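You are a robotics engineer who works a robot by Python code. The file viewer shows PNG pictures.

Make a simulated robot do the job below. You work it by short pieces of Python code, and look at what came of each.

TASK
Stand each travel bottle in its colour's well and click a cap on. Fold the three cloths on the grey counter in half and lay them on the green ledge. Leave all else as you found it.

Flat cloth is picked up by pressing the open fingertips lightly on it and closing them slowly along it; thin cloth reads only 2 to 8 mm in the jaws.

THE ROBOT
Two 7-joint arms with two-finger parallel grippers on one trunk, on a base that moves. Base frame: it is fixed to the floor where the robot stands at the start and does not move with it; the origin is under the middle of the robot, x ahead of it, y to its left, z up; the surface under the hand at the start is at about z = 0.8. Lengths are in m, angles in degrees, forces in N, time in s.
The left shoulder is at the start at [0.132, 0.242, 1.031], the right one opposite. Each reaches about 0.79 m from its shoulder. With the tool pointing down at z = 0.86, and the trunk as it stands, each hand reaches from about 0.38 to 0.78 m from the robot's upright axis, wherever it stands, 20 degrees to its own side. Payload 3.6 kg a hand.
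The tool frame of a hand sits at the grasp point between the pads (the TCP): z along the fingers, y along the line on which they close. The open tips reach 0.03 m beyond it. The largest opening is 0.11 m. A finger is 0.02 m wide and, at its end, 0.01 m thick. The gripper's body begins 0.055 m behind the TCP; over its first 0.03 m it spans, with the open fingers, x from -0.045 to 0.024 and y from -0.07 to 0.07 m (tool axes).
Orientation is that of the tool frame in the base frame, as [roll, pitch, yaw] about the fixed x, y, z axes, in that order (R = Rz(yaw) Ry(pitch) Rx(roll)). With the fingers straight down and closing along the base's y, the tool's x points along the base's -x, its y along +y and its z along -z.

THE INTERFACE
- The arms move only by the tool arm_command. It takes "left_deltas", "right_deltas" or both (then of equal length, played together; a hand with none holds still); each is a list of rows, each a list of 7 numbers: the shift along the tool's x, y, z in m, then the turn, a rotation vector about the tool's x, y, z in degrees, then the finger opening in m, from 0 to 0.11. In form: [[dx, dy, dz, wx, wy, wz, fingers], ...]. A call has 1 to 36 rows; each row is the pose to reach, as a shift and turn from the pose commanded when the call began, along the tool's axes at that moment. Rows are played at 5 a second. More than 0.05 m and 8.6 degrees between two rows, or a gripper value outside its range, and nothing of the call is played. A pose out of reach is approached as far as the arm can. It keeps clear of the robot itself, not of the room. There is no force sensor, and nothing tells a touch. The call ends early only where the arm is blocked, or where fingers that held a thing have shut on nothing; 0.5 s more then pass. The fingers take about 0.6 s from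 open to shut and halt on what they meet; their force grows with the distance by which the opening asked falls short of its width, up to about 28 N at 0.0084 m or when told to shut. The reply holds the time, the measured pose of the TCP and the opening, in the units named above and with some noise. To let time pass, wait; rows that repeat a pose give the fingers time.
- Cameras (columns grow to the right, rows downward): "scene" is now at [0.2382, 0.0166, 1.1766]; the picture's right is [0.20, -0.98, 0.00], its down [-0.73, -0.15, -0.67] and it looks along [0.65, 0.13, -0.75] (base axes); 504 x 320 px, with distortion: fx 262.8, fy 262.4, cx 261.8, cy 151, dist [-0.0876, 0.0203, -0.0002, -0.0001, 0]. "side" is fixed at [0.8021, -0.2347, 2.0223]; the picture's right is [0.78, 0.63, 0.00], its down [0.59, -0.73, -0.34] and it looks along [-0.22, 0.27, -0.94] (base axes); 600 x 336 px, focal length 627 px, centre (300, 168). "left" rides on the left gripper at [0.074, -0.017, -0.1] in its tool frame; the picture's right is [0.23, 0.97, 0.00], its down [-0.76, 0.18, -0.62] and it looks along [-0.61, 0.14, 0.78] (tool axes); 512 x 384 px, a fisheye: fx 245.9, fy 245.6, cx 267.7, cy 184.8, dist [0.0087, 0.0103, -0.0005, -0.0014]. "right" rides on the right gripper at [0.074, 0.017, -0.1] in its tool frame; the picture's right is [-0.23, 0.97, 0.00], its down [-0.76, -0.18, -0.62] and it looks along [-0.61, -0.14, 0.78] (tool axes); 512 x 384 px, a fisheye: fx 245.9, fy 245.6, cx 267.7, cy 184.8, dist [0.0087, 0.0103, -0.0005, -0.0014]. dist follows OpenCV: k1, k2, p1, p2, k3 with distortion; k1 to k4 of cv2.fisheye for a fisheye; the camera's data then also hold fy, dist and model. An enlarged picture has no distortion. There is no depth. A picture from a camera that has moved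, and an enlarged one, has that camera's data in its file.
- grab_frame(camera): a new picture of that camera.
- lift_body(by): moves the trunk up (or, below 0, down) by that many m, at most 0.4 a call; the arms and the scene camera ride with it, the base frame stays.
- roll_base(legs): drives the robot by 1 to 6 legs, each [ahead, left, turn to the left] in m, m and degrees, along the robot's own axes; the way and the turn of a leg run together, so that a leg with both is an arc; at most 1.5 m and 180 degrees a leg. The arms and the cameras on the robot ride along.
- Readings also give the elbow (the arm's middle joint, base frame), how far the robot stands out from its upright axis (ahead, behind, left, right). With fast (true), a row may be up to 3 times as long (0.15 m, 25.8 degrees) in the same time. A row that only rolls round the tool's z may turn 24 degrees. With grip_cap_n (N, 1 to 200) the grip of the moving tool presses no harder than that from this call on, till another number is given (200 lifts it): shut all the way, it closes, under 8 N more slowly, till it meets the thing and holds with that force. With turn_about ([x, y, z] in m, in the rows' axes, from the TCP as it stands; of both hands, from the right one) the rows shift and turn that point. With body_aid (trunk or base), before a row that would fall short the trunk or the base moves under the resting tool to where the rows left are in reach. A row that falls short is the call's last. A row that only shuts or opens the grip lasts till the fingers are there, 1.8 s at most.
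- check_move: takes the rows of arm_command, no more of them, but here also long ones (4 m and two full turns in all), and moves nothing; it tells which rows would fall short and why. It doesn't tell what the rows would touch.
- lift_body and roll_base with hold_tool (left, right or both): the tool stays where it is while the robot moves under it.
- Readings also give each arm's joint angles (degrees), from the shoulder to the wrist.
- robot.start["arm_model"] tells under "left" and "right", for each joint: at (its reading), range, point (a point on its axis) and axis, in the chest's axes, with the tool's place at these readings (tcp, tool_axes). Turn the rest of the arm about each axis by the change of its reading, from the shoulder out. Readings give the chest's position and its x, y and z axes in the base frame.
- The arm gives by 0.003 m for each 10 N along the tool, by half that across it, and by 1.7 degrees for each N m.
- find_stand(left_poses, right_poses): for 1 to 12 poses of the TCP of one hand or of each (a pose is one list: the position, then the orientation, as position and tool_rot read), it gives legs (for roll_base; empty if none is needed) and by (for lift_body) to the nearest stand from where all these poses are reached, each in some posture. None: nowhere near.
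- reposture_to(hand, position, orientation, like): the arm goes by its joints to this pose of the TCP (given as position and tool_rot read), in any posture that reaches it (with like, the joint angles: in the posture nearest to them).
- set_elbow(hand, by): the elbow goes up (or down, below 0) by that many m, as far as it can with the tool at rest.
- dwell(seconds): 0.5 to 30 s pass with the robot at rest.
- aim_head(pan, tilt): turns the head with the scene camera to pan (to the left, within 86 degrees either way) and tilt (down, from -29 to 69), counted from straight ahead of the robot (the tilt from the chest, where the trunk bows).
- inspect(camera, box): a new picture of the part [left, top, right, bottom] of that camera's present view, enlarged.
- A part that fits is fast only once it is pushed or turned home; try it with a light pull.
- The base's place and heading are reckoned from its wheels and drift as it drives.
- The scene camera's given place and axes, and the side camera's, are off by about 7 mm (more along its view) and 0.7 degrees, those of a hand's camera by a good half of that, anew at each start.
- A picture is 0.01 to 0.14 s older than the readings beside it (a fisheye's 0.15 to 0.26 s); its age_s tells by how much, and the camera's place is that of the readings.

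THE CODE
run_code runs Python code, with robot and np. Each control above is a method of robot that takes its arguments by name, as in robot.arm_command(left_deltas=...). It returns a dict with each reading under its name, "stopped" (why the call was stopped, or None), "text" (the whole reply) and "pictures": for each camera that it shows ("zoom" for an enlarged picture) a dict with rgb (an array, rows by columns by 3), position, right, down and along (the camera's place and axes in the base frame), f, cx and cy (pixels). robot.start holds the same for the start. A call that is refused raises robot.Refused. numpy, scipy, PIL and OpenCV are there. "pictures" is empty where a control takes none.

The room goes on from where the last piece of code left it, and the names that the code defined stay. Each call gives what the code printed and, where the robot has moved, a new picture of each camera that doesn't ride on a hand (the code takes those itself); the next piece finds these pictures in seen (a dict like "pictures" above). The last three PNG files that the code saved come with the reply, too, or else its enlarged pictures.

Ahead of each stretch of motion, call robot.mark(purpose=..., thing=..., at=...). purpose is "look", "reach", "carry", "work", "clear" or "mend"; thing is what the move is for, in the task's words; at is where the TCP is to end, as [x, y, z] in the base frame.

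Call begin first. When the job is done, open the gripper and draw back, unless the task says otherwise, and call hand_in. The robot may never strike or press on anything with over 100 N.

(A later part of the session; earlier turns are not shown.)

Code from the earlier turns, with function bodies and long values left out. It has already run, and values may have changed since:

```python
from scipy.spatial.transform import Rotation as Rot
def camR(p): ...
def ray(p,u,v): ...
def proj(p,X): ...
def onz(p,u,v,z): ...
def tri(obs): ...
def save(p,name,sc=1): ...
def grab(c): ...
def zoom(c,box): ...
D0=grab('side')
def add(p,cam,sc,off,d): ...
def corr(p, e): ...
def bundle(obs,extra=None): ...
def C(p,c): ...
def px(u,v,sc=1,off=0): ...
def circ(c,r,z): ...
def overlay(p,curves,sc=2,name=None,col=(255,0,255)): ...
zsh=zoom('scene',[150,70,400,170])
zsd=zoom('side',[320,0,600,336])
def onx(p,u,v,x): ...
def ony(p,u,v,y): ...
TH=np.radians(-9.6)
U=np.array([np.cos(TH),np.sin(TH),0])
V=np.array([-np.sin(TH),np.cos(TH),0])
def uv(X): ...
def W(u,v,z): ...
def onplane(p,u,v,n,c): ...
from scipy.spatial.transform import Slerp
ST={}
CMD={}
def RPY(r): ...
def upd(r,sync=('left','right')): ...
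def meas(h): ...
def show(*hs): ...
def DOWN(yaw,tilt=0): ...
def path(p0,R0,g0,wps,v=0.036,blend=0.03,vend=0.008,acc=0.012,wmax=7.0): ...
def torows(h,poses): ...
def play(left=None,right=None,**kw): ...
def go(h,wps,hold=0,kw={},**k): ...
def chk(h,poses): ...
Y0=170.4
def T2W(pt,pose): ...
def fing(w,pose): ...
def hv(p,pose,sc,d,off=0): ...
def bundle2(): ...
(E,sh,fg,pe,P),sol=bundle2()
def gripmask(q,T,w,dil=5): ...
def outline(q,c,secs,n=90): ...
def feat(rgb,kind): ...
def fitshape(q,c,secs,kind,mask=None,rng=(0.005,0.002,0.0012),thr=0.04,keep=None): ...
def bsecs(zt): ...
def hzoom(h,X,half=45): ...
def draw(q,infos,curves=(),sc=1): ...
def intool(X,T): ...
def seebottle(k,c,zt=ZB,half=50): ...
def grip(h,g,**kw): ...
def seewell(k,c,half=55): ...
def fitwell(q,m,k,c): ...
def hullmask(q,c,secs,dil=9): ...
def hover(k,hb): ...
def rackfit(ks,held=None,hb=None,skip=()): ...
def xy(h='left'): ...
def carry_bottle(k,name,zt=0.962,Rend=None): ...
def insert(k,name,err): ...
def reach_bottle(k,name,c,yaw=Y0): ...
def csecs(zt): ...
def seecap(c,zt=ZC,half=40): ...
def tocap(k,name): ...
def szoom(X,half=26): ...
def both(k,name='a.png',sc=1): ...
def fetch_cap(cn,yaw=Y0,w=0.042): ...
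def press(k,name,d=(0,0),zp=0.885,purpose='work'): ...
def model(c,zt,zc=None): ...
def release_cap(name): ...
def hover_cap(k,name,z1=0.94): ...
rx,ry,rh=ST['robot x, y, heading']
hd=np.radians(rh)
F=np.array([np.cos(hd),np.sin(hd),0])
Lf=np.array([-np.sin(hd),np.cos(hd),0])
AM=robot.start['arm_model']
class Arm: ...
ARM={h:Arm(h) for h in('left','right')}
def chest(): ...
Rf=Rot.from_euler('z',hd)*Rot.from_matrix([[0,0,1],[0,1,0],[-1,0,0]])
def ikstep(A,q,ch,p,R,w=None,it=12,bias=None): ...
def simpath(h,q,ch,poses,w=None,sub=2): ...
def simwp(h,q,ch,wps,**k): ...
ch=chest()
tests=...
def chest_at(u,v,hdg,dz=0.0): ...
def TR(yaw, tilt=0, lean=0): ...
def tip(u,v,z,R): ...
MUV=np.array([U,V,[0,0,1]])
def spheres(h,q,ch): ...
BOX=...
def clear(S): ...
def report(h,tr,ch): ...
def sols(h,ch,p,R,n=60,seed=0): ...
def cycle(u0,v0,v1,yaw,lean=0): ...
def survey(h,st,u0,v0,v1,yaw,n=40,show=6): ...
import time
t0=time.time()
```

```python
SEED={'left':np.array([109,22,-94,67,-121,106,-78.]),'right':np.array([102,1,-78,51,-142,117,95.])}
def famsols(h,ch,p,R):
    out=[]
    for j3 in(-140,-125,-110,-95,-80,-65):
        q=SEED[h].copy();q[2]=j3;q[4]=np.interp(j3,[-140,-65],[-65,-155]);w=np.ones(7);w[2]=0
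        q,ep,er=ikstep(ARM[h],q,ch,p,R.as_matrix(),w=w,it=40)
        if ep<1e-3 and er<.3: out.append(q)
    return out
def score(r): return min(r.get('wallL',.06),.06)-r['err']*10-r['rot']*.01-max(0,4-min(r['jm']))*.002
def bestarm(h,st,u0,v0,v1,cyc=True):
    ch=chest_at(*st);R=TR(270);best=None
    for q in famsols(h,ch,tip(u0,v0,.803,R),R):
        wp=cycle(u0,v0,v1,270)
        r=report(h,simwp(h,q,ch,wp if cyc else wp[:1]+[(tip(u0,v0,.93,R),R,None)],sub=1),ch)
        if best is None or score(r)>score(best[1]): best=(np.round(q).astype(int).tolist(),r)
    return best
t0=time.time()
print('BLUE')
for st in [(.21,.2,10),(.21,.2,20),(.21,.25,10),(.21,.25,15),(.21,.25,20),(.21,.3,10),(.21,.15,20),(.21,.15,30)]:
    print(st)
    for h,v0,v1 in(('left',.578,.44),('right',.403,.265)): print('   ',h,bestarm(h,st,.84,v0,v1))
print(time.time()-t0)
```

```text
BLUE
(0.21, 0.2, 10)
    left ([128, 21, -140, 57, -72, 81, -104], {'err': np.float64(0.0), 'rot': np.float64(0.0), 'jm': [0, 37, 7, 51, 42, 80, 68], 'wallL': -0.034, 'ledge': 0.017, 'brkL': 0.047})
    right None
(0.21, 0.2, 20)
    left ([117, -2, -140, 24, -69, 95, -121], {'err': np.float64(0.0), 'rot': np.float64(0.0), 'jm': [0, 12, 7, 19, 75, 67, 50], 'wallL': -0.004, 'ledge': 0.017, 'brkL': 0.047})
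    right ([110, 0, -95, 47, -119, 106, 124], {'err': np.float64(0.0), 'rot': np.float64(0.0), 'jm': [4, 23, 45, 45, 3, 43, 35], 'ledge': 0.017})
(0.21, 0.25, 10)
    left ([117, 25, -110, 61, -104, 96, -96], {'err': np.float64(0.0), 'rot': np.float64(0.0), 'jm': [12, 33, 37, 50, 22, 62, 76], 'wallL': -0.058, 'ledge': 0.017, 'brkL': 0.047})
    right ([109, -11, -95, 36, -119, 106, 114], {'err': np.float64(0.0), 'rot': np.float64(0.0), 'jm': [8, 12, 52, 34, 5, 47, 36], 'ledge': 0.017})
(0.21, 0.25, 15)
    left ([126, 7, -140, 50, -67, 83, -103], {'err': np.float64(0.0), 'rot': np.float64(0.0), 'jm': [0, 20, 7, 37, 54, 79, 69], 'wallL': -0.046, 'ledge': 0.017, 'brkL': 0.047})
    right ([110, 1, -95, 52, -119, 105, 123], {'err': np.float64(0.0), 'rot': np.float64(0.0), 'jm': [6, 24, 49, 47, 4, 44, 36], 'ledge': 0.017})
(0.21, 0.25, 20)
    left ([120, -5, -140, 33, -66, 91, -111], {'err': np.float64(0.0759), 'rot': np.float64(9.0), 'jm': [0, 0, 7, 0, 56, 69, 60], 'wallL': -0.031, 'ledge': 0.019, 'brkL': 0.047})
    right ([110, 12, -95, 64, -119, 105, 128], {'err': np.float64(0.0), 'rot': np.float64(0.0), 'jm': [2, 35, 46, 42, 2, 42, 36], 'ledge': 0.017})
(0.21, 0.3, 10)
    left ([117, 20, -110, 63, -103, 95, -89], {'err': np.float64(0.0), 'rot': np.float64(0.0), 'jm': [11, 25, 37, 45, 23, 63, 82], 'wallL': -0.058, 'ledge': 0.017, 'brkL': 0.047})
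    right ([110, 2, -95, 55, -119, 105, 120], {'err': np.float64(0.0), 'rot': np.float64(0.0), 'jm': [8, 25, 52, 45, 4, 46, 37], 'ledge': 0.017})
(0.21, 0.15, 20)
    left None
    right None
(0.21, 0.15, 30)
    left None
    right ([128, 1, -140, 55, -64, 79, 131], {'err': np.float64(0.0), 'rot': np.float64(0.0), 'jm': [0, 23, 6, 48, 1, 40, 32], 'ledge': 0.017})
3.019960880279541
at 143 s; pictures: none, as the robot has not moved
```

```python
def allsols(h,ch,p,R,j3s=(-140,-120,-100,-80,-60,-45,-30,-15,0,20)):
    out=[];A=ARM[h];w=np.ones(7);w[2]=0
    for j3 in j3s:
        q0=np.array([100,10,j3,55,0,0,0.]);pw=p-0.19*R.apply([0,0,1])
        for _ in range(25):
            _,_,pts,ax=A.fk(q0,ch);J=np.cross(ax[[0,1,3]],pts[5]-pts[[0,1,3]]).T
            d=np.degrees(J.T@np.linalg.solve(J@J.T+1e-4*np.eye(3),pw-pts[5]));d*=min(1,15/max(np.abs(d).max(),1e-9));q0[[0,1,3]]+=d;q0[3]=max(q0[3],3)
        if np.linalg.norm(pw-pts[5])>1e-3: continue
        for j5,j6 in((-120,110),(120,110),(120,-110),(-120,-110),(0,120),(0,-120)):
            for j7 in(-90,90):
                q=q0.copy();q[4:]=j5,j6,j7;q=np.clip(q,A.rg[:,0],A.rg[:,1])
                q,ep,er=ikstep(A,q,ch,p,R.as_matrix(),w=w,it=25)
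                if ep<1e-3 and er<.3 and not any(np.abs(q-o).max()<3 for o in out): out.append(q)
    return out
def cycle2(u0,v0,v1,yaw):
    T=lambda t:TR(yaw,t)
    return [(tip(u0,v0,.83,T(0)),T(0),None),(tip(min(u0,.825),v0+(v1-v0)*.4,.96,T(5)),T(5),None),(tip(.81,v1,1.06,T(15)),T(15),None),(tip(.82,v1,1.2,T(42)),T(42),None),(tip(.84,v1,1.335,T(65)),T(65),None),(tip(.985,v1,1.33,T(85)),T(85),None),(tip(.985,v1,1.29,T(85)),T(85),None),(tip(.905,v1,1.215,T(62)),T(62),None),(tip(.84,v1,1.23,T(60)),T(60),None)]
def listing(h,st,u0,v0,v1,yaw,n=5):
    ch=chest_at(*st);R=TR(yaw);res=[]
    for q in allsols(h,ch,tip(u0,v0,.803,R),R):
        r=report(h,simwp(h,q,ch,cycle2(u0,v0,v1,yaw),sub=1),ch);r['pickwall']=round(float(clear(spheres(h,q,ch))['wallL']),3);res.append((q,r))
    res.sort(key=lambda x:-score(x[1]));print(h,st,yaw)
    for q,r in res[:n]: print('   ',np.round(q).astype(int).tolist(),{k:(float(v) if k!='jm' else v) for k,v in r.items()})
t0=time.time()
for st in[(.21,.2,17),(.21,.25,10)]:
    listing('left',st,.84,.578,.42,270,8)
print(time.time()-t0)
```

```text
left (0.21, 0.2, 17) 270
    [122, 6, -140, 39, -68, 88, -113] {'err': 0.0, 'rot': 0.0, 'jm': [0, 19, 7, 34, 67, 71, 58], 'wallL': 0.021, 'ledge': 0.009, 'brkL': 0.047, 'pickwall': 0.021}
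    [122, 6, -140, 39, 164, -88, 118] {'err': 0.0, 'rot': 0.0, 'jm': [0, 18, 8, 34, 0, 68, 19], 'wallL': 0.021, 'ledge': 0.01, 'brkL': 0.047, 'pickwall': 0.021}
    [117, 10, -120, 39, 147, -95, 126] {'err': 0.0, 'rot': 0.0, 'jm': [5, 21, 27, 34, 8, 61, 15], 'wallL': 0.003, 'ledge': 0.01, 'brkL': 0.047, 'pickwall': 0.008}
    [117, 10, -120, 39, -91, 95, -112] {'err': 0.0, 'rot': 0.0, 'jm': [9, 22, 27, 34, 44, 61, 60], 'wallL': -0.002, 'ledge': 0.009, 'brkL': 0.047, 'pickwall': 0.008}
    [98, 10, -60, 39, -161, 123, -126] {'err': 0.0, 'rot': 0.0, 'jm': [34, 16, 84, 34, 0, 18, 45], 'wallL': -0.006, 'ledge': 0.009, 'brkL': 0.047, 'pickwall': 0.009}
    [111, 12, -100, 39, 132, -104, 132] {'err': 0.0, 'rot': 0.0, 'jm': [17, 22, 47, 34, 19, 50, 7], 'wallL': -0.015, 'ledge': 0.01, 'brkL': 0.047, 'pickwall': 0.0}
    [111, 12, -100, 39, -114, 104, -113] {'err': 0.0, 'rot': 0.0, 'jm': [20, 21, 47, 34, 21, 49, 58], 'wallL': -0.017, 'ledge': 0.009, 'brkL': 0.047, 'pickwall': 0.0}
    [104, 12, -80, 39, -137, 113, -118] {'err': 0.0, 'rot': 0.0, 'jm': [30, 17, 66, 34, 1, 34, 53], 'wallL': -0.011, 'ledge': 0.009, 'brkL': 0.047, 'pickwall': 0.0}
left (0.21, 0.25, 10) 270
    [129, 17, -140, 61, -70, 79, -96] {'err': 0.0, 'rot': 0.0, 'jm': [0, 28, 7, 49, 44, 75, 75], 'wallL': -0.035, 'ledge': 0.01, 'brkL': 0.047, 'pickwall': -0.035}
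    [129, 17, -140, 61, 155, -79, 128] {'err': 0.0, 'rot': 0.0, 'jm': [0, 27, 7, 49, 0, 75, 4], 'wallL': -0.035, 'ledge': 0.01, 'brkL': 0.047, 'pickwall': -0.035}
    [122, 23, -120, 61, -93, 90, -95] {'err': 0.0, 'rot': 0.0, 'jm': [5, 30, 27, 49, 34, 63, 76], 'wallL': -0.058, 'ledge': 0.01, 'brkL': 0.047, 'pickwall': -0.058}
    [112, 26, -100, 61, -114, 102, -97] {'err': 0.0, 'rot': 0.0, 'jm': [17, 30, 47, 49, 15, 48, 74], 'wallL': -0.058, 'ledge': 0.01, 'brkL': 0.047, 'pickwall': -0.058}
    [122, 23, -120, 61, 140, -90, 138] {'err': 0.0, 'rot': 0.0, 'jm': [3, 29, 27, 49, 11, 64, 3], 'wallL': -0.058, 'ledge': 0.01, 'brkL': 0.047, 'pickwall': -0.058}
    [112, 26, -100, 61, 129, -102, 146] {'err': 0.0, 'rot': 0.0, 'jm': [10, 30, 45, 49, 19, 51, 0], 'wallL': -0.058, 'ledge': 0.01, 'brkL': 0.047, 'pickwall': -0.058}
    [103, 26, -80, 61, -136, 115, -104] {'err': 0.0, 'rot': 0.0, 'jm': [27, 26, 66, 49, 0, 32, 67], 'wallL': -0.058, 'ledge': 0.01, 'brkL': 0.047, 'pickwall': -0.058}
    [103, 26, -80, 61, 120, -115, 153] {'err': 0.0, 'rot': 0.0, 'jm': [10, 30, 45, 49, 19, 37, 0], 'wallL': -0.058, 'ledge': 0.01, 'brkL': 0.047, 'pickwall': -0.058}
2.238426685333252
at 143 s; pictures: none, as the robot has not moved
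```

```python
def fmt(r): return {k:(float(v) if k!='jm' else v) for k,v in r.items()}
def cycle3(u0,v0,v1,yaw=90,zl=0):
    T=lambda t:TR(yaw,t)
    return [(tip(u0,v0,.83,T(0)),T(0),None),(tip(min(u0,.83),v0+(v1-v0)*.3,.95,T(5)),T(5),None),(tip(.815,v1,1.06,T(18)),T(18),None),(tip(.82,v1,1.2,T(45)),T(45),None),(tip(.85,v1,1.33,T(72)),T(72),None),(tip(.99,v1,1.325+zl,T(88)),T(88),None),(tip(.99,v1,1.295+zl,T(88)),T(88),None),(tip(.9,v1,1.218+zl,T(62)),T(62),None),(tip(.84,v1,1.235+zl,T(60)),T(60),None)]
qnow={h:np.array(ST[h+'_joint angles']) for h in('left','right')}
for st in[(.21,.16,0),(.21,.17,6),(.20,.15,8)]:
    ch=chest_at(*st);print(st)
    for h,v0 in(('left',.31),('right',.135)):
        R=TR(90)
        tr=simwp(h,qnow[h],ch,[(tip(.865,v0,.93,R),R,None),(tip(.865,v0,.803,R),R,None)],sub=1);q=tr[-1][0]
        print(' ',h,np.round(q).astype(int).tolist(),fmt(report(h,tr[-3:],ch)))
        for dv in(.01,.11):
            tr=simwp(h,q,ch,cycle3(.865,v0,v0+dv),sub=1);print('     ',dv,np.round(tr[-1][0]).astype(int).tolist(),fmt(report(h,tr,ch)))
```

```text
(0.21, 0.16, 0)
  left [94, 20, -65, 67, 116, -129, -1] {'err': 0.0, 'rot': 0.0, 'jm': [72, 43, 81, 65, 42, 32, 170]}
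      0.01 [123, 23, -45, 95, 105, -144, 14] {'err': 0.0, 'rot': 0.0, 'jm': [38, 39, 76, 49, 22, 20, 143], 'ledge': 0.004}
      0.11 [118, 34, -35, 97, 106, -143, 1] {'err': 0.0, 'rot': 0.0, 'jm': [42, 43, 77, 47, 19, 19, 129], 'wallL': 0.004, 'ledge': 0.004}
  right [114, 1, -106, 51, -105, 99, -72] {'err': 0.0, 'rot': 0.0, 'jm': [52, 24, 41, 49, 59, 62, 98], 'brkR': 0.019, 'towel': 0.029}
      0.01 [159, 11, -97, 81, -127, 96, -48] {'err': 0.0, 'rot': 0.0, 'jm': [8, 24, 41, 49, 15, 55, 99], 'ledge': 0.004, 'brkR': 0.02, 'towel': 0.032}
      0.11 [153, -8, -89, 60, -137, 103, -54] {'err': 0.0081, 'rot': 0.7, 'jm': [8, 0, 41, 17, 15, 52, 99], 'ledge': 0.004, 'brkR': 0.019, 'towel': 0.032}
(0.21, 0.17, 6)
  left [97, 6, -67, 54, 112, -125, -8] {'err': 0.0, 'rot': 0.0, 'jm': [70, 29, 80, 52, 47, 35, 164]}
      0.01 [123, 13, -45, 88, 97, -137, 7] {'err': 0.0, 'rot': 0.0, 'jm': [39, 29, 77, 52, 26, 24, 142], 'ledge': 0.004}
      0.11 [118, 24, -36, 92, 99, -137, -3] {'err': 0.0, 'rot': 0.0, 'jm': [43, 29, 78, 52, 24, 21, 129], 'wallL': 0.008, 'ledge': 0.004}
  right [116, 16, -105, 66, -107, 97, -65] {'err': 0.0, 'rot': 0.0, 'jm': [51, 39, 42, 64, 57, 64, 105], 'brkR': 0.019, 'towel': 0.029}
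      0.01 [161, 21, -99, 89, -129, 100, -48] {'err': 0.0, 'rot': 0.0, 'jm': [6, 36, 42, 55, 11, 53, 106], 'ledge': 0.004, 'brkR': 0.02, 'towel': 0.032}
      0.11 [160, 2, -100, 72, -127, 99, -47] {'err': 0.0, 'rot': 0.0, 'jm': [7, 16, 42, 40, 18, 52, 106], 'ledge': 0.004, 'brkR': 0.019, 'towel': 0.032}
(0.2, 0.15, 8)
  left [99, 2, -67, 45, 110, -122, -17] {'err': 0.0, 'rot': 0.0, 'jm': [68, 25, 80, 43, 50, 37, 155]}
      0.01 [123, 13, -45, 85, 93, -131, 0] {'err': 0.0, 'rot': 0.0, 'jm': [40, 25, 78, 43, 29, 25, 138], 'ledge': 0.004}
      0.11 [118, 23, -37, 88, 94, -130, -11] {'err': 0.0, 'rot': 0.0, 'jm': [44, 25, 79, 43, 27, 22, 124], 'wallL': 0.027, 'ledge': 0.004}
  right [115, 15, -105, 63, -107, 97, -65] {'err': 0.0, 'rot': 0.0, 'jm': [51, 38, 42, 61, 57, 63, 105], 'brkR': 0.019, 'towel': 0.029}
      0.01 [161, 19, -100, 87, -130, 100, -48] {'err': 0.0, 'rot': 0.0, 'jm': [6, 35, 42, 57, 11, 53, 106], 'ledge': 0.004, 'brkR': 0.02, 'towel': 0.032}
      0.11 [159, 1, -102, 68, -127, 99, -47] {'err': 0.0, 'rot': 0.0, 'jm': [7, 13, 41, 33, 20, 51, 106], 'ledge': 0.004, 'brkR': 0.019, 'towel': 0.032}
at 143 s; pictures: none, as the robot has not moved
```

```python
def stand_now():
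    x,y,h=ST['robot x, y, heading'];a=uv([x,y,0]);return np.array([a[0],a[1],h+9.6])
def ride(pose,st0,st1):
    R=Rot.from_euler('z',st1[2]-st0[2],degrees=True);return (R.apply(pose[0]-W(st0[0],st0[1],0))+W(st1[0],st1[1],0),R*pose[1])
def leg_to(st1):
    s0=stand_now();d=np.array(st1[:2])-s0[:2];th=np.radians(st1[2]-s0[2]);a=-(np.radians(s0[2])+th/2)
    k=1 if abs(th)<1e-6 else (th/2)/np.sin(th/2)
    return [float(k*(d[0]*np.cos(a)-d[1]*np.sin(a))),float(k*(d[0]*np.sin(a)+d[1]*np.cos(a))),float(np.degrees(th))]
S1=np.array([.20,.15,8.]);s0=stand_now();print(s0,leg_to(S1))
ch=chest();plans={}
for h,v0 in(('left',.31),('right',.13)):
    p,R=ride((tip(.775,v0,.925,TR(90)),TR(90)),S1,s0);print(h,uv(p))
    plans[h]=path(*CMD[h],[(p,R,0.06)],wmax=8)
    tr=simpath(h,qnow[h],ch,plans[h]);q=tr[-1][0];print(len(plans[h]),np.round(q),fmt(report(h,tr,ch)))
    for f in(.5,1): print('  drive',f,{k:round(float(v),3) for k,v in clear(spheres(h,q,chest_at(*(s0+(S1-s0)*f)))).items() if v<.1})
    ch1=chest_at(*S1);tr=simwp(h,q,ch1,[(tip(.865,v0,.85,TR(90)),None,None),(tip(.865,v0,.803,TR(90)),None,None)]);print('  in',np.round(tr[-1][0]),fmt(report(h,tr,ch1)))
    tr=simwp(h,tr[-1][0],ch1,cycle3(.865,v0,v0+.01));print('  cyc',np.round(tr[-1][0]),fmt(report(h,tr,ch1)))
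N=max(len(v) for v in plans.values());plans={h:v+[v[-1]]*(N-len(v)) for h,v in plans.items()}
print(robot.check_move(left_deltas=torows('left',plans['left']),right_deltas=torows('right',plans['right']))['text'])
```

```text
[ 0.04   0.001 -5.1  ] [0.1643359287309682, 0.1448673143253947, 13.1]
left [0.636 0.027 0.955]
15 [ 111.   18.  -73.   79.  143. -139.   17.] {'err': 0.0, 'rot': 0.0, 'jm': [45, 41, 53, 49, 20, 25, 86]}
  drive 0.5 {}
  drive 1 {'wallL': 0.078, 'ledge': 0.05}
  in [  97.    1.  -63.   45.  107. -125.  -15.] {'err': 0.0, 'rot': 0.0, 'jm': [60, 24, 75, 43, 24, 25, 157], 'ledge': 0.037}
  cyc [ 122.   12.  -44.   85.   92. -132.    0.] {'err': 0.0, 'rot': 0.0, 'jm': [41, 24, 81, 43, 29, 22, 137], 'ledge': 0.004}
right [ 0.595 -0.148  0.955]
15 [ 130.   23. -101.   88. -104.  109.  -55.] {'err': 0.0, 'rot': 0.0, 'jm': [33, 44, 46, 44, 60, 55, 37]}
  drive 0.5 {}
  drive 1 {'ledge': 0.048, 'brkR': 0.086}
  in [ 115.   16. -105.   64. -107.   97.  -66.] {'err': 0.0, 'rot': 0.0, 'jm': [41, 39, 42, 58, 57, 56, 104], 'ledge': 0.036, 'brkR': 0.018, 'towel': 0.025}
  cyc [ 161.   20. -100.   87. -130.  101.  -48.] {'err': 0.0, 'rot': 0.0, 'jm': [6, 36, 42, 57, 11, 53, 106], 'ledge': 0.004, 'brkR': 0.02, 'towel': 0.028}
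every row is in reach
at 143 s; pictures: scene, side
```

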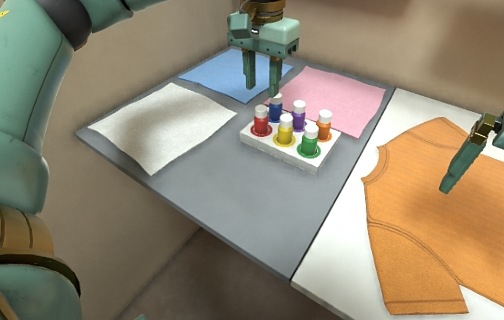

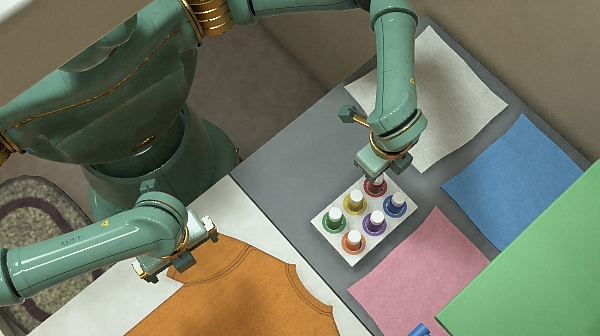

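```python
robot.mark(purpose='reach',thing='pink cloth',at=W(.865,.31,.833).tolist())
r=play(left=plans['left'],right=plans['right']);show('left','right')
assert not r['stopped']
r=robot.roll_base(legs=[leg_to(S1)]);upd(r);show('left','right');print(stand_now(),uv(CMD['left'][0]),uv(CMD['right'][0]))
r=robot.aim_head(pan=4,tilt=24);upd(r)
L2=grab('left');R2=grab('right');save(np.hstack([L2['rgb'],R2['rgb']]),'a.png',1.4)
```

```text
left [0.6308, -0.0796, 0.9562] [-180.0, -0.1, 67.3] w 0.06 J [112.0, 17.9, -73.6, 79.8, 142.9, -138.1, 17.4] elb uv [0.504 0.27  1.058] cmd [ 0.632 -0.08   0.955]
right [0.562, -0.2452, 0.9554] [180.0, 0.2, 67.6] w 0.06 J [130.8, 23.4, -100.9, 88.2, -104.3, 108.6, -54.9] elb uv [ 0.415 -0.375  1.14 ] cmd [ 0.562 -0.246  0.955]
t 147.0 stopped None chest [0.1501, -0.0346, 1.0361]
left [0.8171, 0.1799, 0.9558] [-180.0, -0.1, 80.7] w 0.06 J [111.9, 17.9, -73.6, 79.8, 142.8, -138.1, 17.4] elb uv [0.592 0.52  1.058] cmd [0.817 0.18  0.956]
right [0.7876, 0.0026, 0.9557] [-180.0, 0.2, 81.0] w 0.06 J [130.8, 23.4, -100.9, 88.2, -104.3, 108.6, -54.9] elb uv [ 0.653 -0.128  1.14 ] cmd [0.788 0.003 0.956]
t 150.8 stopped None chest [0.3385, 0.1129, 1.0363]
[0.199 0.152 8.   ] [0.776 0.314 0.956] [0.776 0.134 0.956]
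at 152 s; pictures: scene, side, a.png
```

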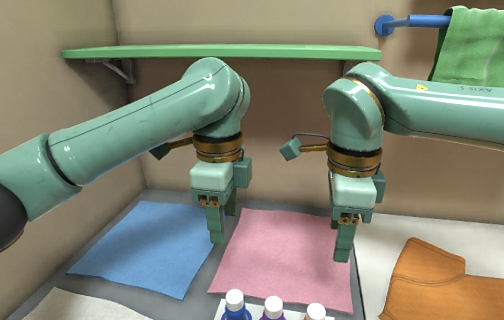

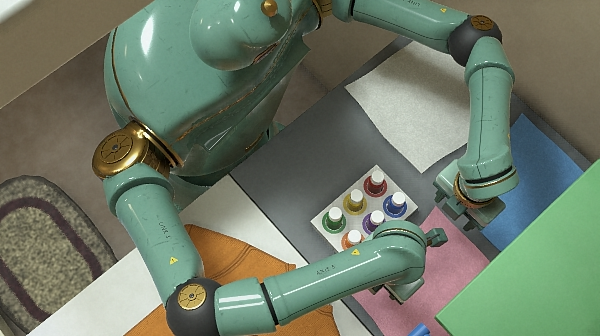

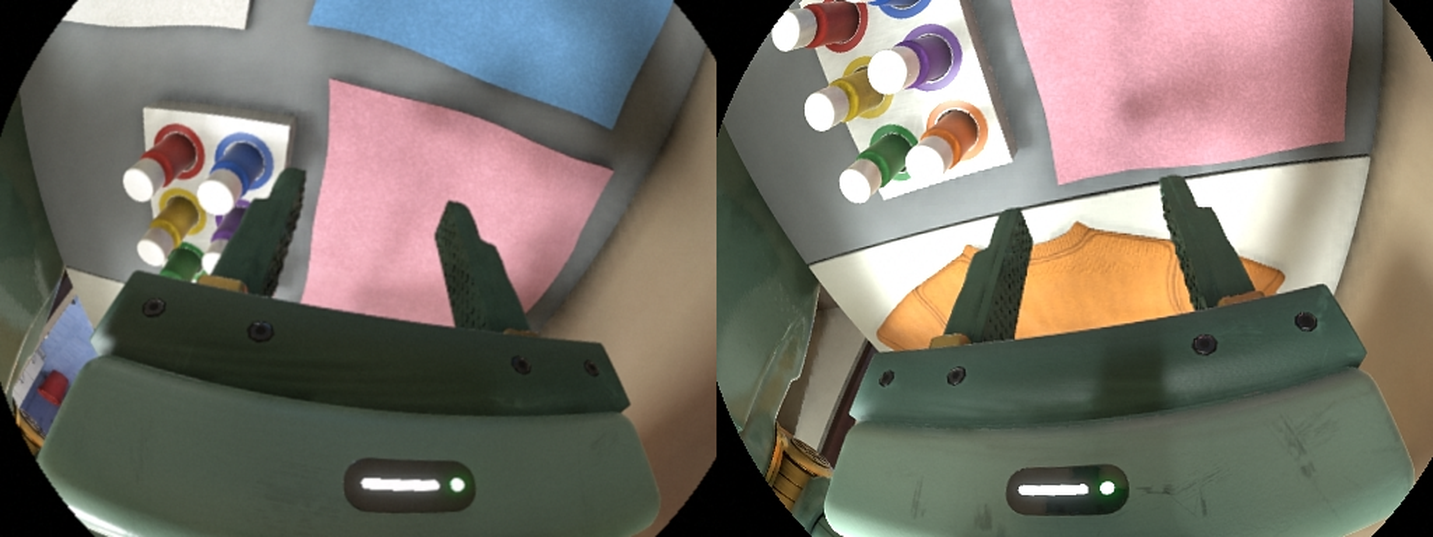

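```python
np.set_printoptions(precision=4)
ql=C(L2,'left');qr=C(R2,'right');S2=grab('scene');qs=C(S2,'scene')
print('left cam')
for n,(u,v,z) in dict(pNL=(330,80,.804),pFL=(613,170,.804),bNR=(310,24,.804),bFR=(612,128,.804),kNL=(143,108,.8266),kFL=(291,124,.8266),wall=(690,75,.801),whFR=(246,26,.804)).items(): print(n,uv(onz(ql,*px(u,v,1.4),z)))
print('right cam')
for n,(u,v,z) in dict(pNR=(1058,184,.804),pFR=(1344,139,.804),kNR=(881,199,.8266),kFR=(1011,161,.8266),back=(1369,156,.801),cn=(807,263,.801)).items(): print(n,uv(onz(qr,*px(u,v,1.4,717),z)))
print('old',{k:uv(P[k]) for k in('kNL','kFL','kNR','cn','pNL','whFR')})
zz=C(zoom('scene',[40,170,400,320]),'scene');save(zz,'a.png',2.4)
zy=C(zoom('scene',[40,10,450,120]),'scene');save(zy,'b.png',2.4)
```

```text
left cam
pNL [0.7354 0.3405 0.804 ]
pFL [0.9884 0.341  0.804 ]
bNR [0.7138 0.3784 0.804 ]
bFR [0.9654 0.375  0.804 ]
kNL [0.5961 0.308  0.8266]
kFL [0.7165 0.3093 0.8266]
wall [1.0296 0.4589 0.801 ]
whFR [0.668  0.3716 0.804 ]
right cam
pNR [0.74   0.0965 0.804 ]
pFR [0.9977 0.0984 0.804 ]
kNR [0.5933 0.1348 0.8266]
kFR [0.7165 0.1333 0.8266]
back [1.0358 0.0772 0.801 ]
cn [0.4026 0.0829 0.801 ]
old {'kNL': array([0.5943, 0.3049, 0.8265]), 'kFL': array([0.7133, 0.3046, 0.8265]), 'kNR': array([0.594 , 0.1269, 0.8266]), 'cn': array([0.4019, 0.0764, 0.7977]), 'pNL': array([0.7331, 0.3388, 0.8074]), 'whFR': array([0.6664, 0.3663, 0.8076])}
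at 152 s; pictures: a.png, b.png
```

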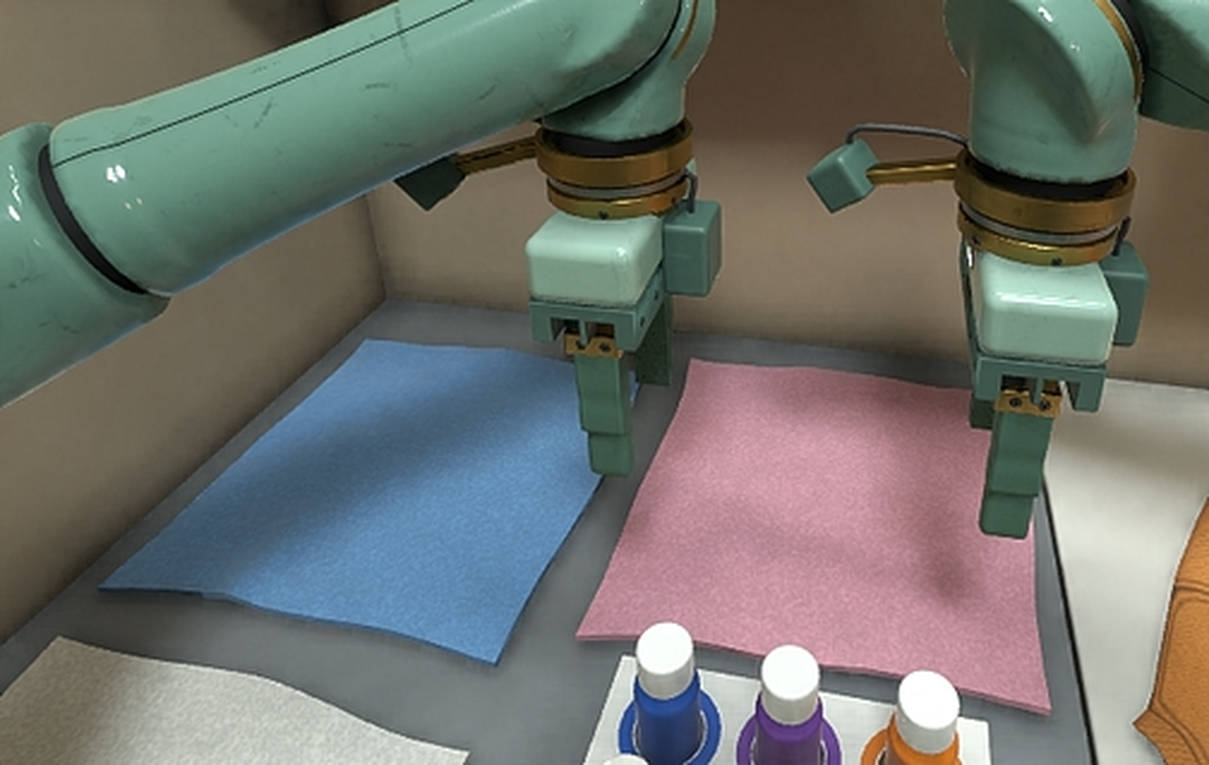

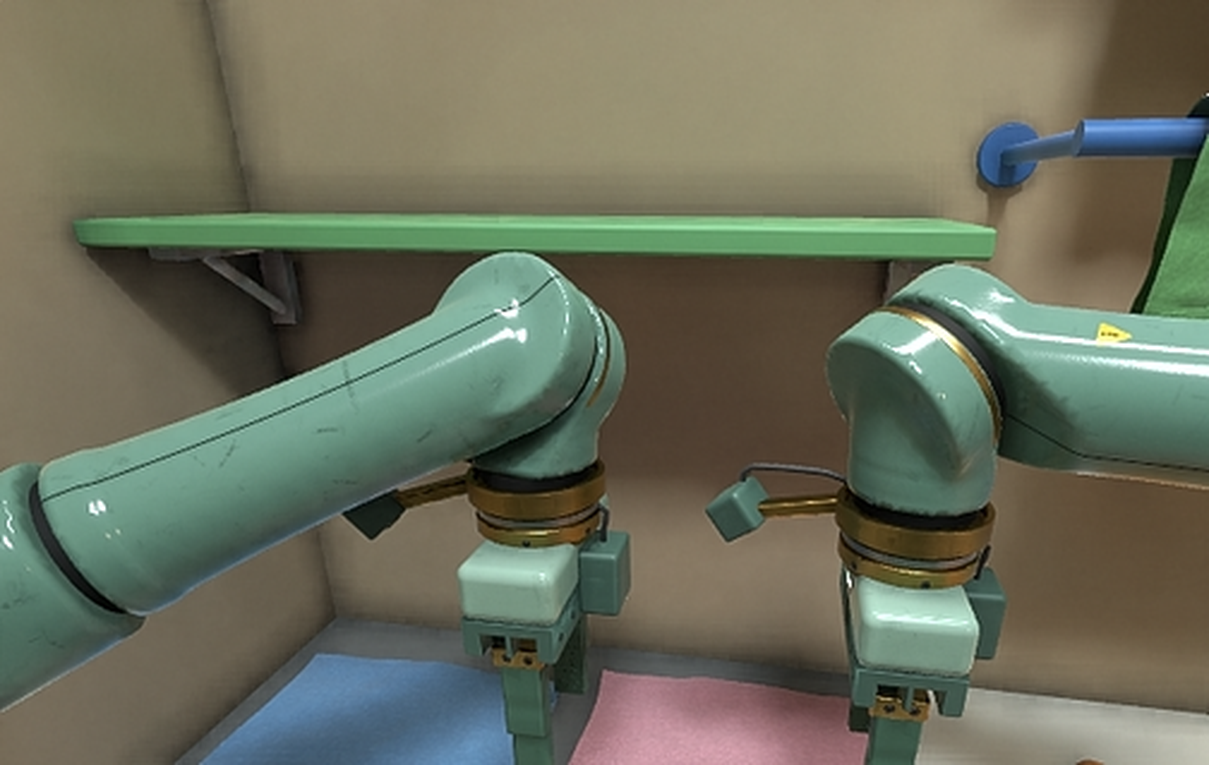

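```python
qd=C(zsd,'side');q_old=C(zsh,'scene')
print('FR top',[uv(x) if i==0 else x for i,x in enumerate(tri([(zy,*px(995,229,2.4)),(qd,*px(1089,793,2.5)),(q_old,*px(1062,363,2.5))]))])
print('FL top',[uv(x) if i==0 else x for i,x in enumerate(tri([(zy,*px(74,221,2.4)),(q_old,*px(103,341,2.5))]))])
for n,(u,v) in dict(FRt=(995,229),FRb=(995,257),FLt=(74,221),mid=(600,223)).items(): print(n,uv(onplane(zy,*px(u,v,2.4),U,.87)))
for n,(u,v) in dict(BR=(940,219),BL=(248,212),mount=(1007,155),brk=(285,323)).items(): print(n,uv(onplane(zy,*px(u,v,2.4),U,1.03)))
print('rail end',uv(onplane(zy,*px(1078,138,2.4),V,uv(onplane(zy,*px(1007,155,2.4),U,1.03))[1])))
for n,(u,v,z) in dict(pNL=(577,636,.804),pNR=(1050,711,.804),pFL=(691,359,.804),bNR=(496,660,.804),bNL=(99,589,.804),bFL=(366,340,.804),corner=(385,298,.801),kFL=(622,656,.8266),kFR=(989,722,.8266),whFL=(60,637,.804)).items(): print(n,uv(onz(zz,*px(u,v,2.4),z)))
print('tips',uv(tri([(zz,*px(612,474,2.4)),(C(D0,'side'),0,0)])[0]) if 0 else proj(zz,T2W([0,-.035,.03],meas('left')))*2.4,proj(zz,T2W([0,-.035,.03],meas('right')))*2.4)
```

```text
FR top [array([0.867 , 0.0951, 1.1954]), [0.0037, 0.003, 0.0008]]
FL top [array([0.8651, 0.6459, 1.1982]), [0.0002, 0.0002]]
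FRt [0.87   0.0981 1.1962]
FRb [0.87   0.0957 1.1828]
FLt [0.87   0.6513 1.1979]
mid [0.87   0.3057 1.1982]
BR [1.03   0.0991 1.1968]
BL [1.03   0.6508 1.2003]
mount [1.03   0.0618 1.237 ]
brk [1.03   0.6375 1.11  ]
rail end [0.8897 0.0618 1.2382]
pNL [0.7365 0.3463 0.804 ]
pNR [0.7403 0.0983 0.804 ]
pFL [0.9917 0.3479 0.804 ]
bNR [0.7155 0.3833 0.804 ]
bNL [0.7146 0.6302 0.804 ]
bFL [0.9677 0.6288 0.804 ]
corner [1.0363 0.6557 0.801 ]
kFL [0.7142 0.3114 0.8266]
kFR [0.7137 0.1323 0.8266]
whFL [0.6848 0.6237 0.804 ]
tips [621.7579 464.8829] [1006.6707  516.8303]
at 152 s; pictures: none, as the robot has not moved
```

```python
BOX['ledge']=([.867,.095,1.18],[1.1,.7,1.198]);BOX['wallB']=([1.031,-2,0],[2,2,3]);BOX['towel']=([.88,-1,1.225],[1.1,.072,1.25]);BOX['towel2']=([.86,-1,1.0],[.93,.02,1.25])
HS=('left','right')
def pair(wl,wr,**k):
    """two paths with the same timing"""
    a=path(*CMD['left'],wl,**k);b=path(*CMD['right'],wr,**k);N=max(len(a),len(b))
    def rs(x,h):
        if len(x)==N: return x
        x=[tuple(CMD[h])]+x;t=np.linspace(0,1,len(x));tn=np.linspace(0,1,N+1)[1:];sl=Slerp(t,Rot.concatenate([e[1] for e in x]))
        return [(np.array([np.interp(s,t,[e[0][i] for e in x]) for i in range(3)]),sl(s),float(np.interp(s,t,[e[2] for e in x]))) for s in tn]
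    return dict(left=rs(a,'left'),right=rs(b,'right'))
def test(pl,verbose=True):
    ch=chest();ok=True
    for h in pl:
        tr=simpath(h,ST[h+'_joint angles'],ch,pl[h],sub=1);print(' sim',h,len(pl[h]),np.round(tr[-1][0]).astype(int).tolist(),fmt(report(h,tr,ch)))
    t=robot.check_move(**{h+'_deltas':torows(h,x[:36]) for h,x in pl.items()})['text'];print(' check:',t);return 'every row' in t
def tips():
    for h in HS:
        T=meas(h);print(h,'tip',uv(T2W([0,0,.03],T)),'cmd',uv(T2W([0,0,.03],CMD[h])),'rot',ST[h+'_tool_rot'],'w',ST[h+'_grip_width'],'elb',uv(ST[h+'_elbow']))
def wp(u,v,z,tilt=0,g=None,yaw=90,sp=None):
    R=TR(yaw,tilt);return (tip(u,v,z,R),R,g)+((sp,) if sp else ())
uL,vL,uR,vR=.863,.305,.868,.137
pl=pair([wp(uL,vL,.86,yaw=91.5),wp(uL,vL,.802,yaw=91.5,sp=.014)],[wp(uR,vR,.86,yaw=91.5),wp(uR,vR,.802,yaw=91.5,sp=.014)],blend=.03)
if test(pl):
    play(**pl);tips()
    save(np.hstack([hzoom(h,T2W([0,0,.03],meas(h)),85)['rgb'] for h in HS]),'a.png',1.2)
```

```text
sim left 9 [97, 2, -64, 48, 108, -125, -12] {'err': 0.0, 'rot': 0.0, 'jm': [60, 25, 74, 46, 24, 26, 157], 'ledge': 0.031}
 sim right 9 [115, 15, -106, 63, -107, 97, -67] {'err': 0.0, 'rot': 0.0, 'jm': [40, 37, 41, 58, 57, 56, 103], 'ledge': 0.03, 'brkR': 0.01, 'towel2': 0.026}
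 check: every row is in reach
left tip [0.8627 0.3046 0.8054] cmd [0.863 0.305 0.802] rot [179.6, 0.1, 81.6] w 0.06 elb [0.6081 0.4397 0.9861]
right tip [0.8682 0.1368 0.8064] cmd [0.868 0.137 0.802] rot [179.8, 0.0, 82.0] w 0.06 elb [ 0.6774 -0.0781  1.064 ]
at 154 s; pictures: scene, side, a.png
```

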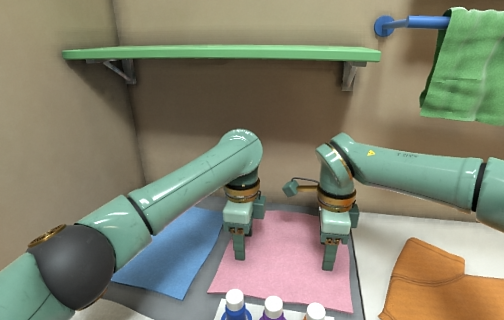

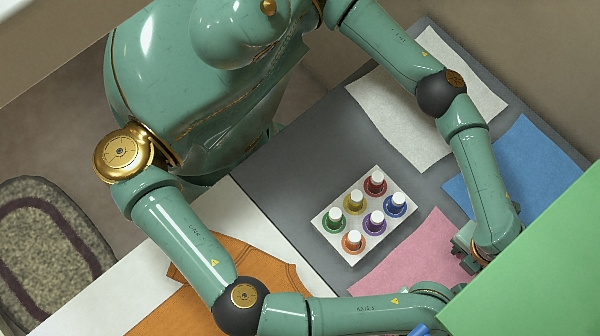

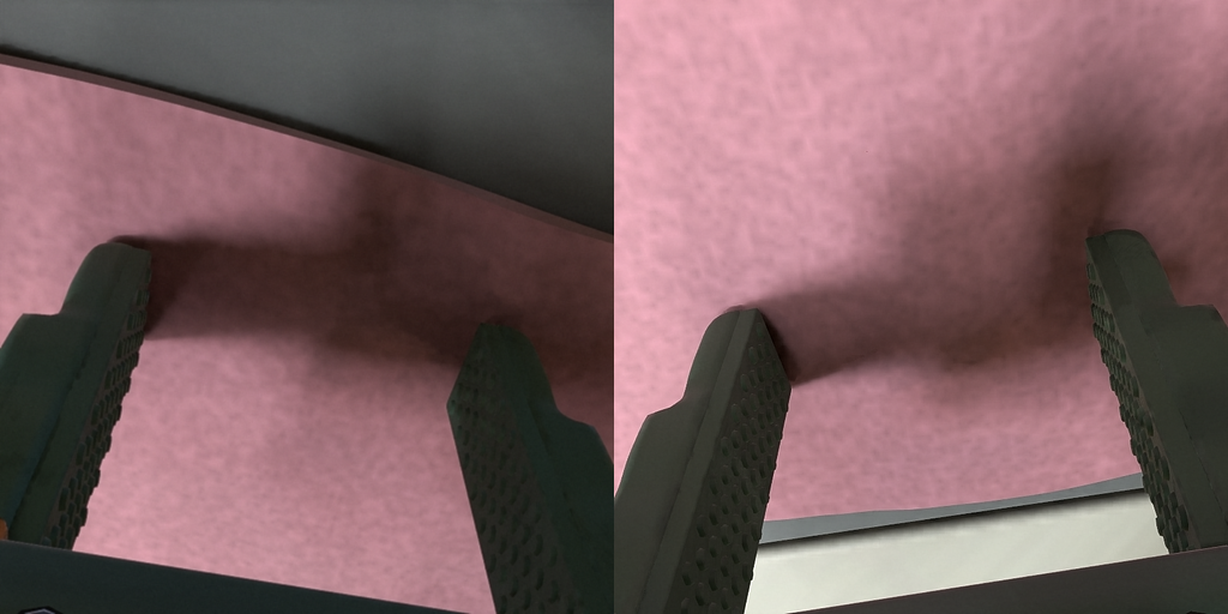

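```python
def pinch(dz=0.0,w0=0.06):
    gs=list(np.arange(w0-0.006,0.0115,-0.006))+[0.0,0.0,0.0]
    return play(**{h:[(CMD[h][0]+[0,0,dz],CMD[h][1],g) for g in gs] for h in HS},grip_cap_n=200)
def handpics(half=85,name='a.png',sc=1.2,pt=(0,0,.03)):
    save(np.hstack([hzoom(h,T2W(list(pt),meas(h)),half)['rgb'] for h in HS]),name,sc)
robot.mark(purpose='work',thing='pink cloth',at=CMD['left'][0].tolist())
r=pinch(0.0008);tips();handpics()
save(zoom('scene',[190,190,380,320]),'b.png',2)
```

```text
left tip [0.8616 0.3041 0.8064] cmd [0.863  0.305  0.8028] rot [179.8, 0.2, 81.8] w 0.0084 elb [0.6089 0.4407 0.9861]
right tip [0.8665 0.1377 0.8064] cmd [0.868  0.137  0.8028] rot [179.8, -0.3, 82.1] w 0.0087 elb [ 0.6776 -0.0801  1.0628]
at 163 s; pictures: scene, side, a.png, b.png
```

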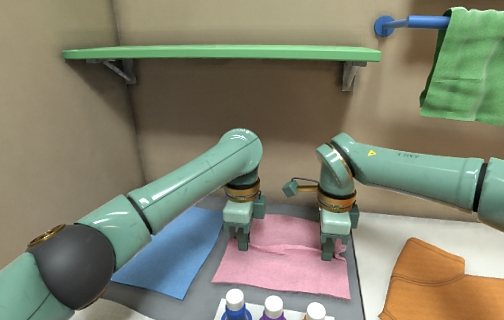

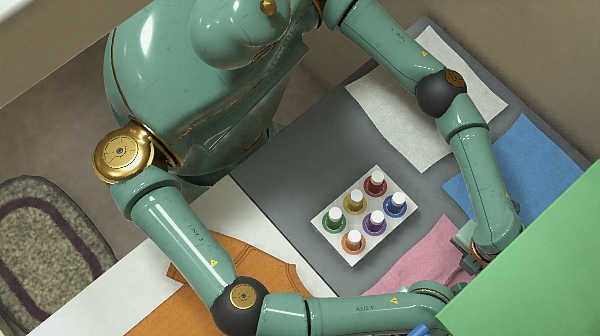

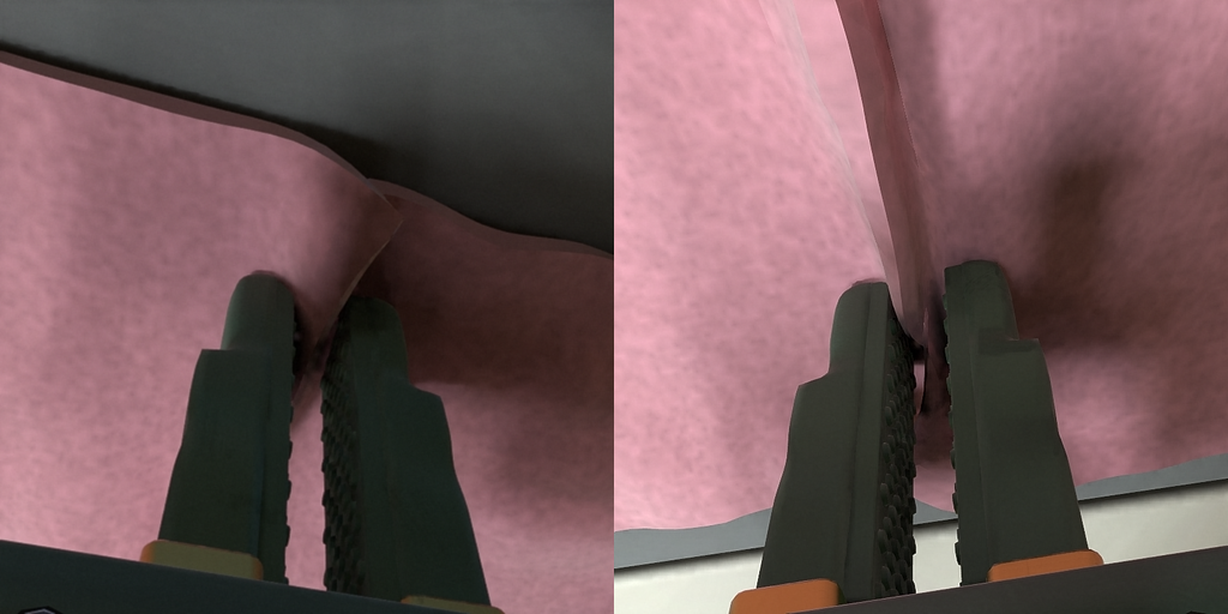

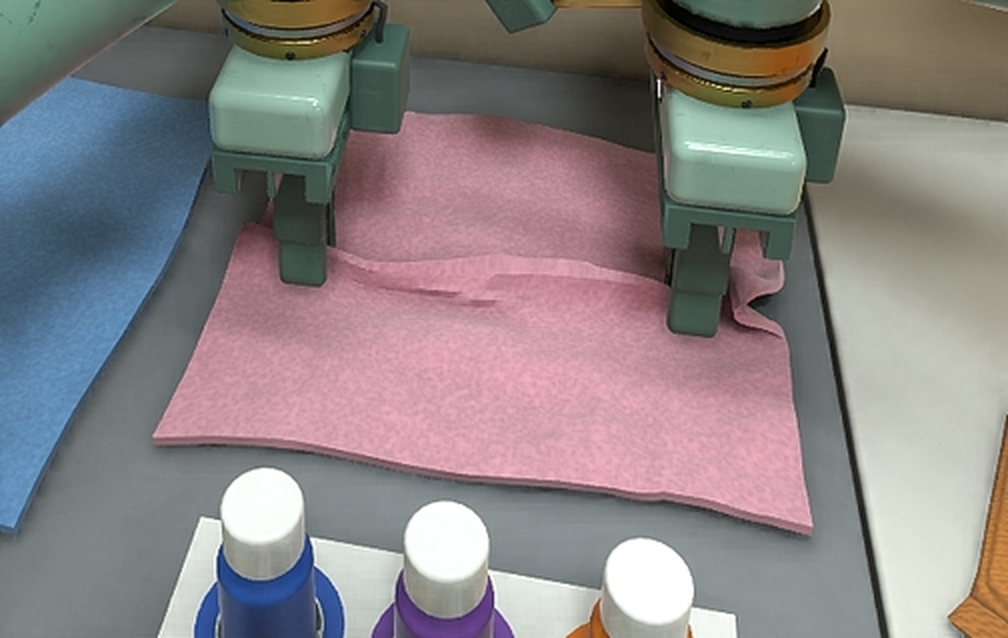

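```python
robot.mark(purpose='work',thing='pink cloth',at=tip(.825,.31,.97,TR(90,6)).tolist())
pl=pair([wp(uL,vL,.86,sp=.02),wp(.825,vL+.005,.97,6)],[wp(uR,vR,.86,sp=.02),wp(.825,vR+.003,.97,6)],v=.025)
if test(pl):
    play(**pl);tips();handpics(130,pt=(0,0,.07))
    save(zoom('scene',[170,130,400,300]),'b.png',2)
```

```text
sim left 9 [114, 11, -68, 65, 136, -141, 10] {'err': 0.0, 'rot': 0.0, 'jm': [56, 25, 79, 44, 28, 23, 160], 'ledge': 0.001}
 sim right 9 [135, 18, -103, 76, -105, 110, -63] {'err': 0.0, 'rot': 0.0, 'jm': [35, 37, 41, 60, 58, 54, 103], 'ledge': -0.0, 'brkR': 0.008, 'towel': 0.057, 'towel2': 0.026}
 check: every row is in reach
left tip [0.8248 0.3098 0.9704] cmd [0.825 0.31  0.97 ] rot [174.0, 0.1, 80.5] w 0.0046 elb [0.6003 0.4858 1.0791]
right tip [0.8255 0.1401 0.9705] cmd [0.825 0.14  0.97 ] rot [174.0, 0.1, 80.3] w 0.0076 elb [ 0.6472 -0.1035  1.164 ]
at 167 s; pictures: scene, side, a.png, b.png
```

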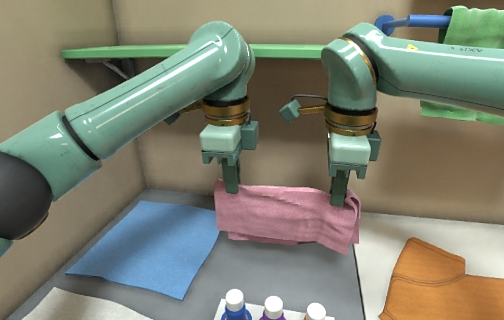

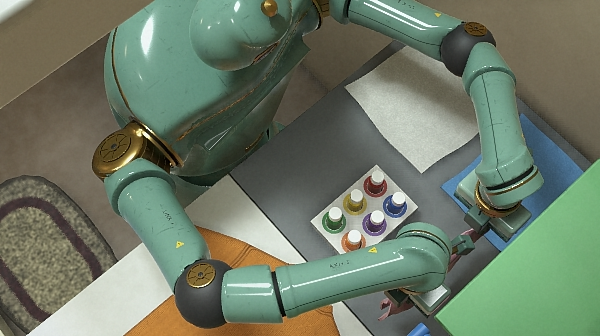

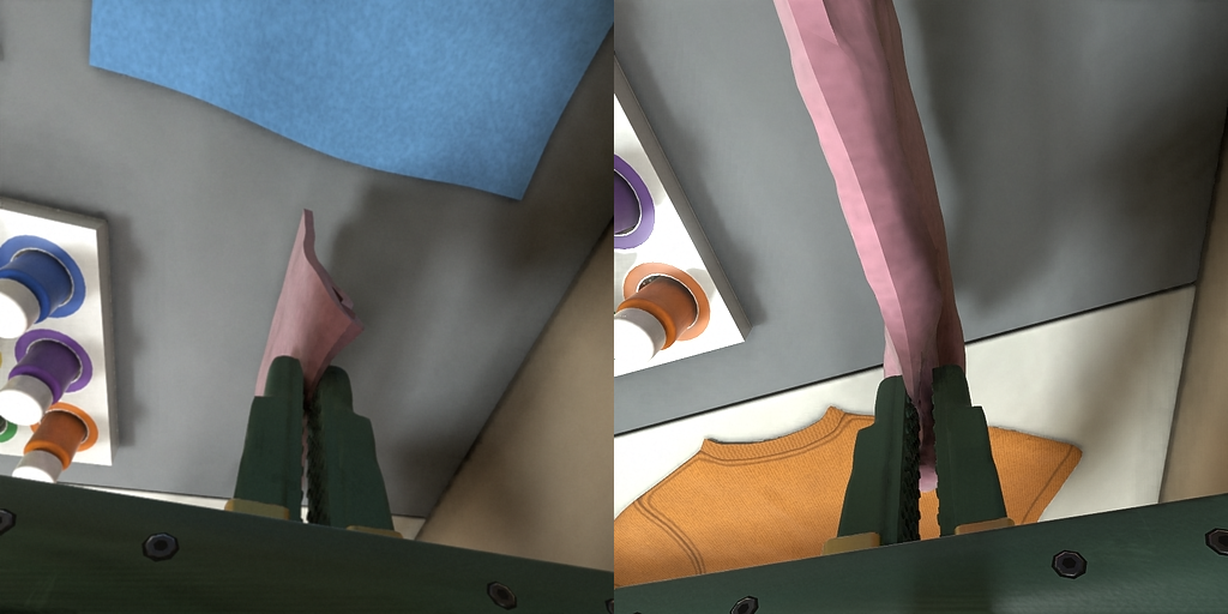

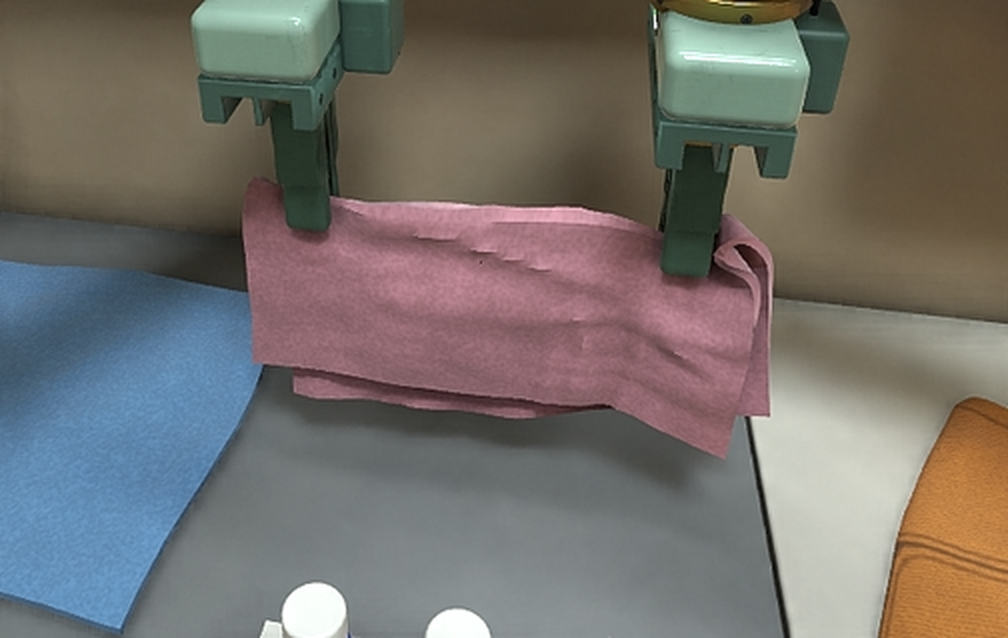

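```python
zz=C(zoom('scene',[170,130,400,300]),'scene')
for n,(u,v) in dict(NL=(253,362),FL=(294,395),NR=(726,458),FR=(770,416),Nmid=(500,394),Fmid=(500,416),topL=(258,180),topR=(735,215),tipL=(308,229),tipR=(686,276)).items():
    print(n,[uv(onplane(zz,*px(u,v,2),U,x)).round(3) for x in(.82,.835)])
zd=C(zoom('side',[350,220,520,336]),'side');save(zd,'a.png',1.8)
qL=hzoom('left',W(.83,.33,.92),45);save(qL,'b.png',1.2)
```

```text
NL [array([0.82 , 0.351, 0.874]), array([0.835, 0.357, 0.861])]
FL [array([0.82 , 0.329, 0.856]), array([0.835, 0.335, 0.841])]
NR [array([0.82 , 0.108, 0.852]), array([0.835, 0.104, 0.838])]
FR [array([0.82 , 0.091, 0.882]), array([0.835, 0.087, 0.869])]
Nmid [array([0.82 , 0.22 , 0.874]), array([0.835, 0.221, 0.861])]
Fmid [array([0.82, 0.22, 0.86]), array([0.835, 0.221, 0.846])]
topL [array([0.82 , 0.34 , 0.986]), array([0.835, 0.346, 0.977])]
topR [array([0.82 , 0.122, 0.991]), array([0.835, 0.119, 0.982])]
tipL [array([0.82 , 0.316, 0.961]), array([0.835, 0.321, 0.951])]
tipR [array([0.82 , 0.138, 0.957]), array([0.835, 0.136, 0.946])]
at 167 s; pictures: a.png, b.png
```

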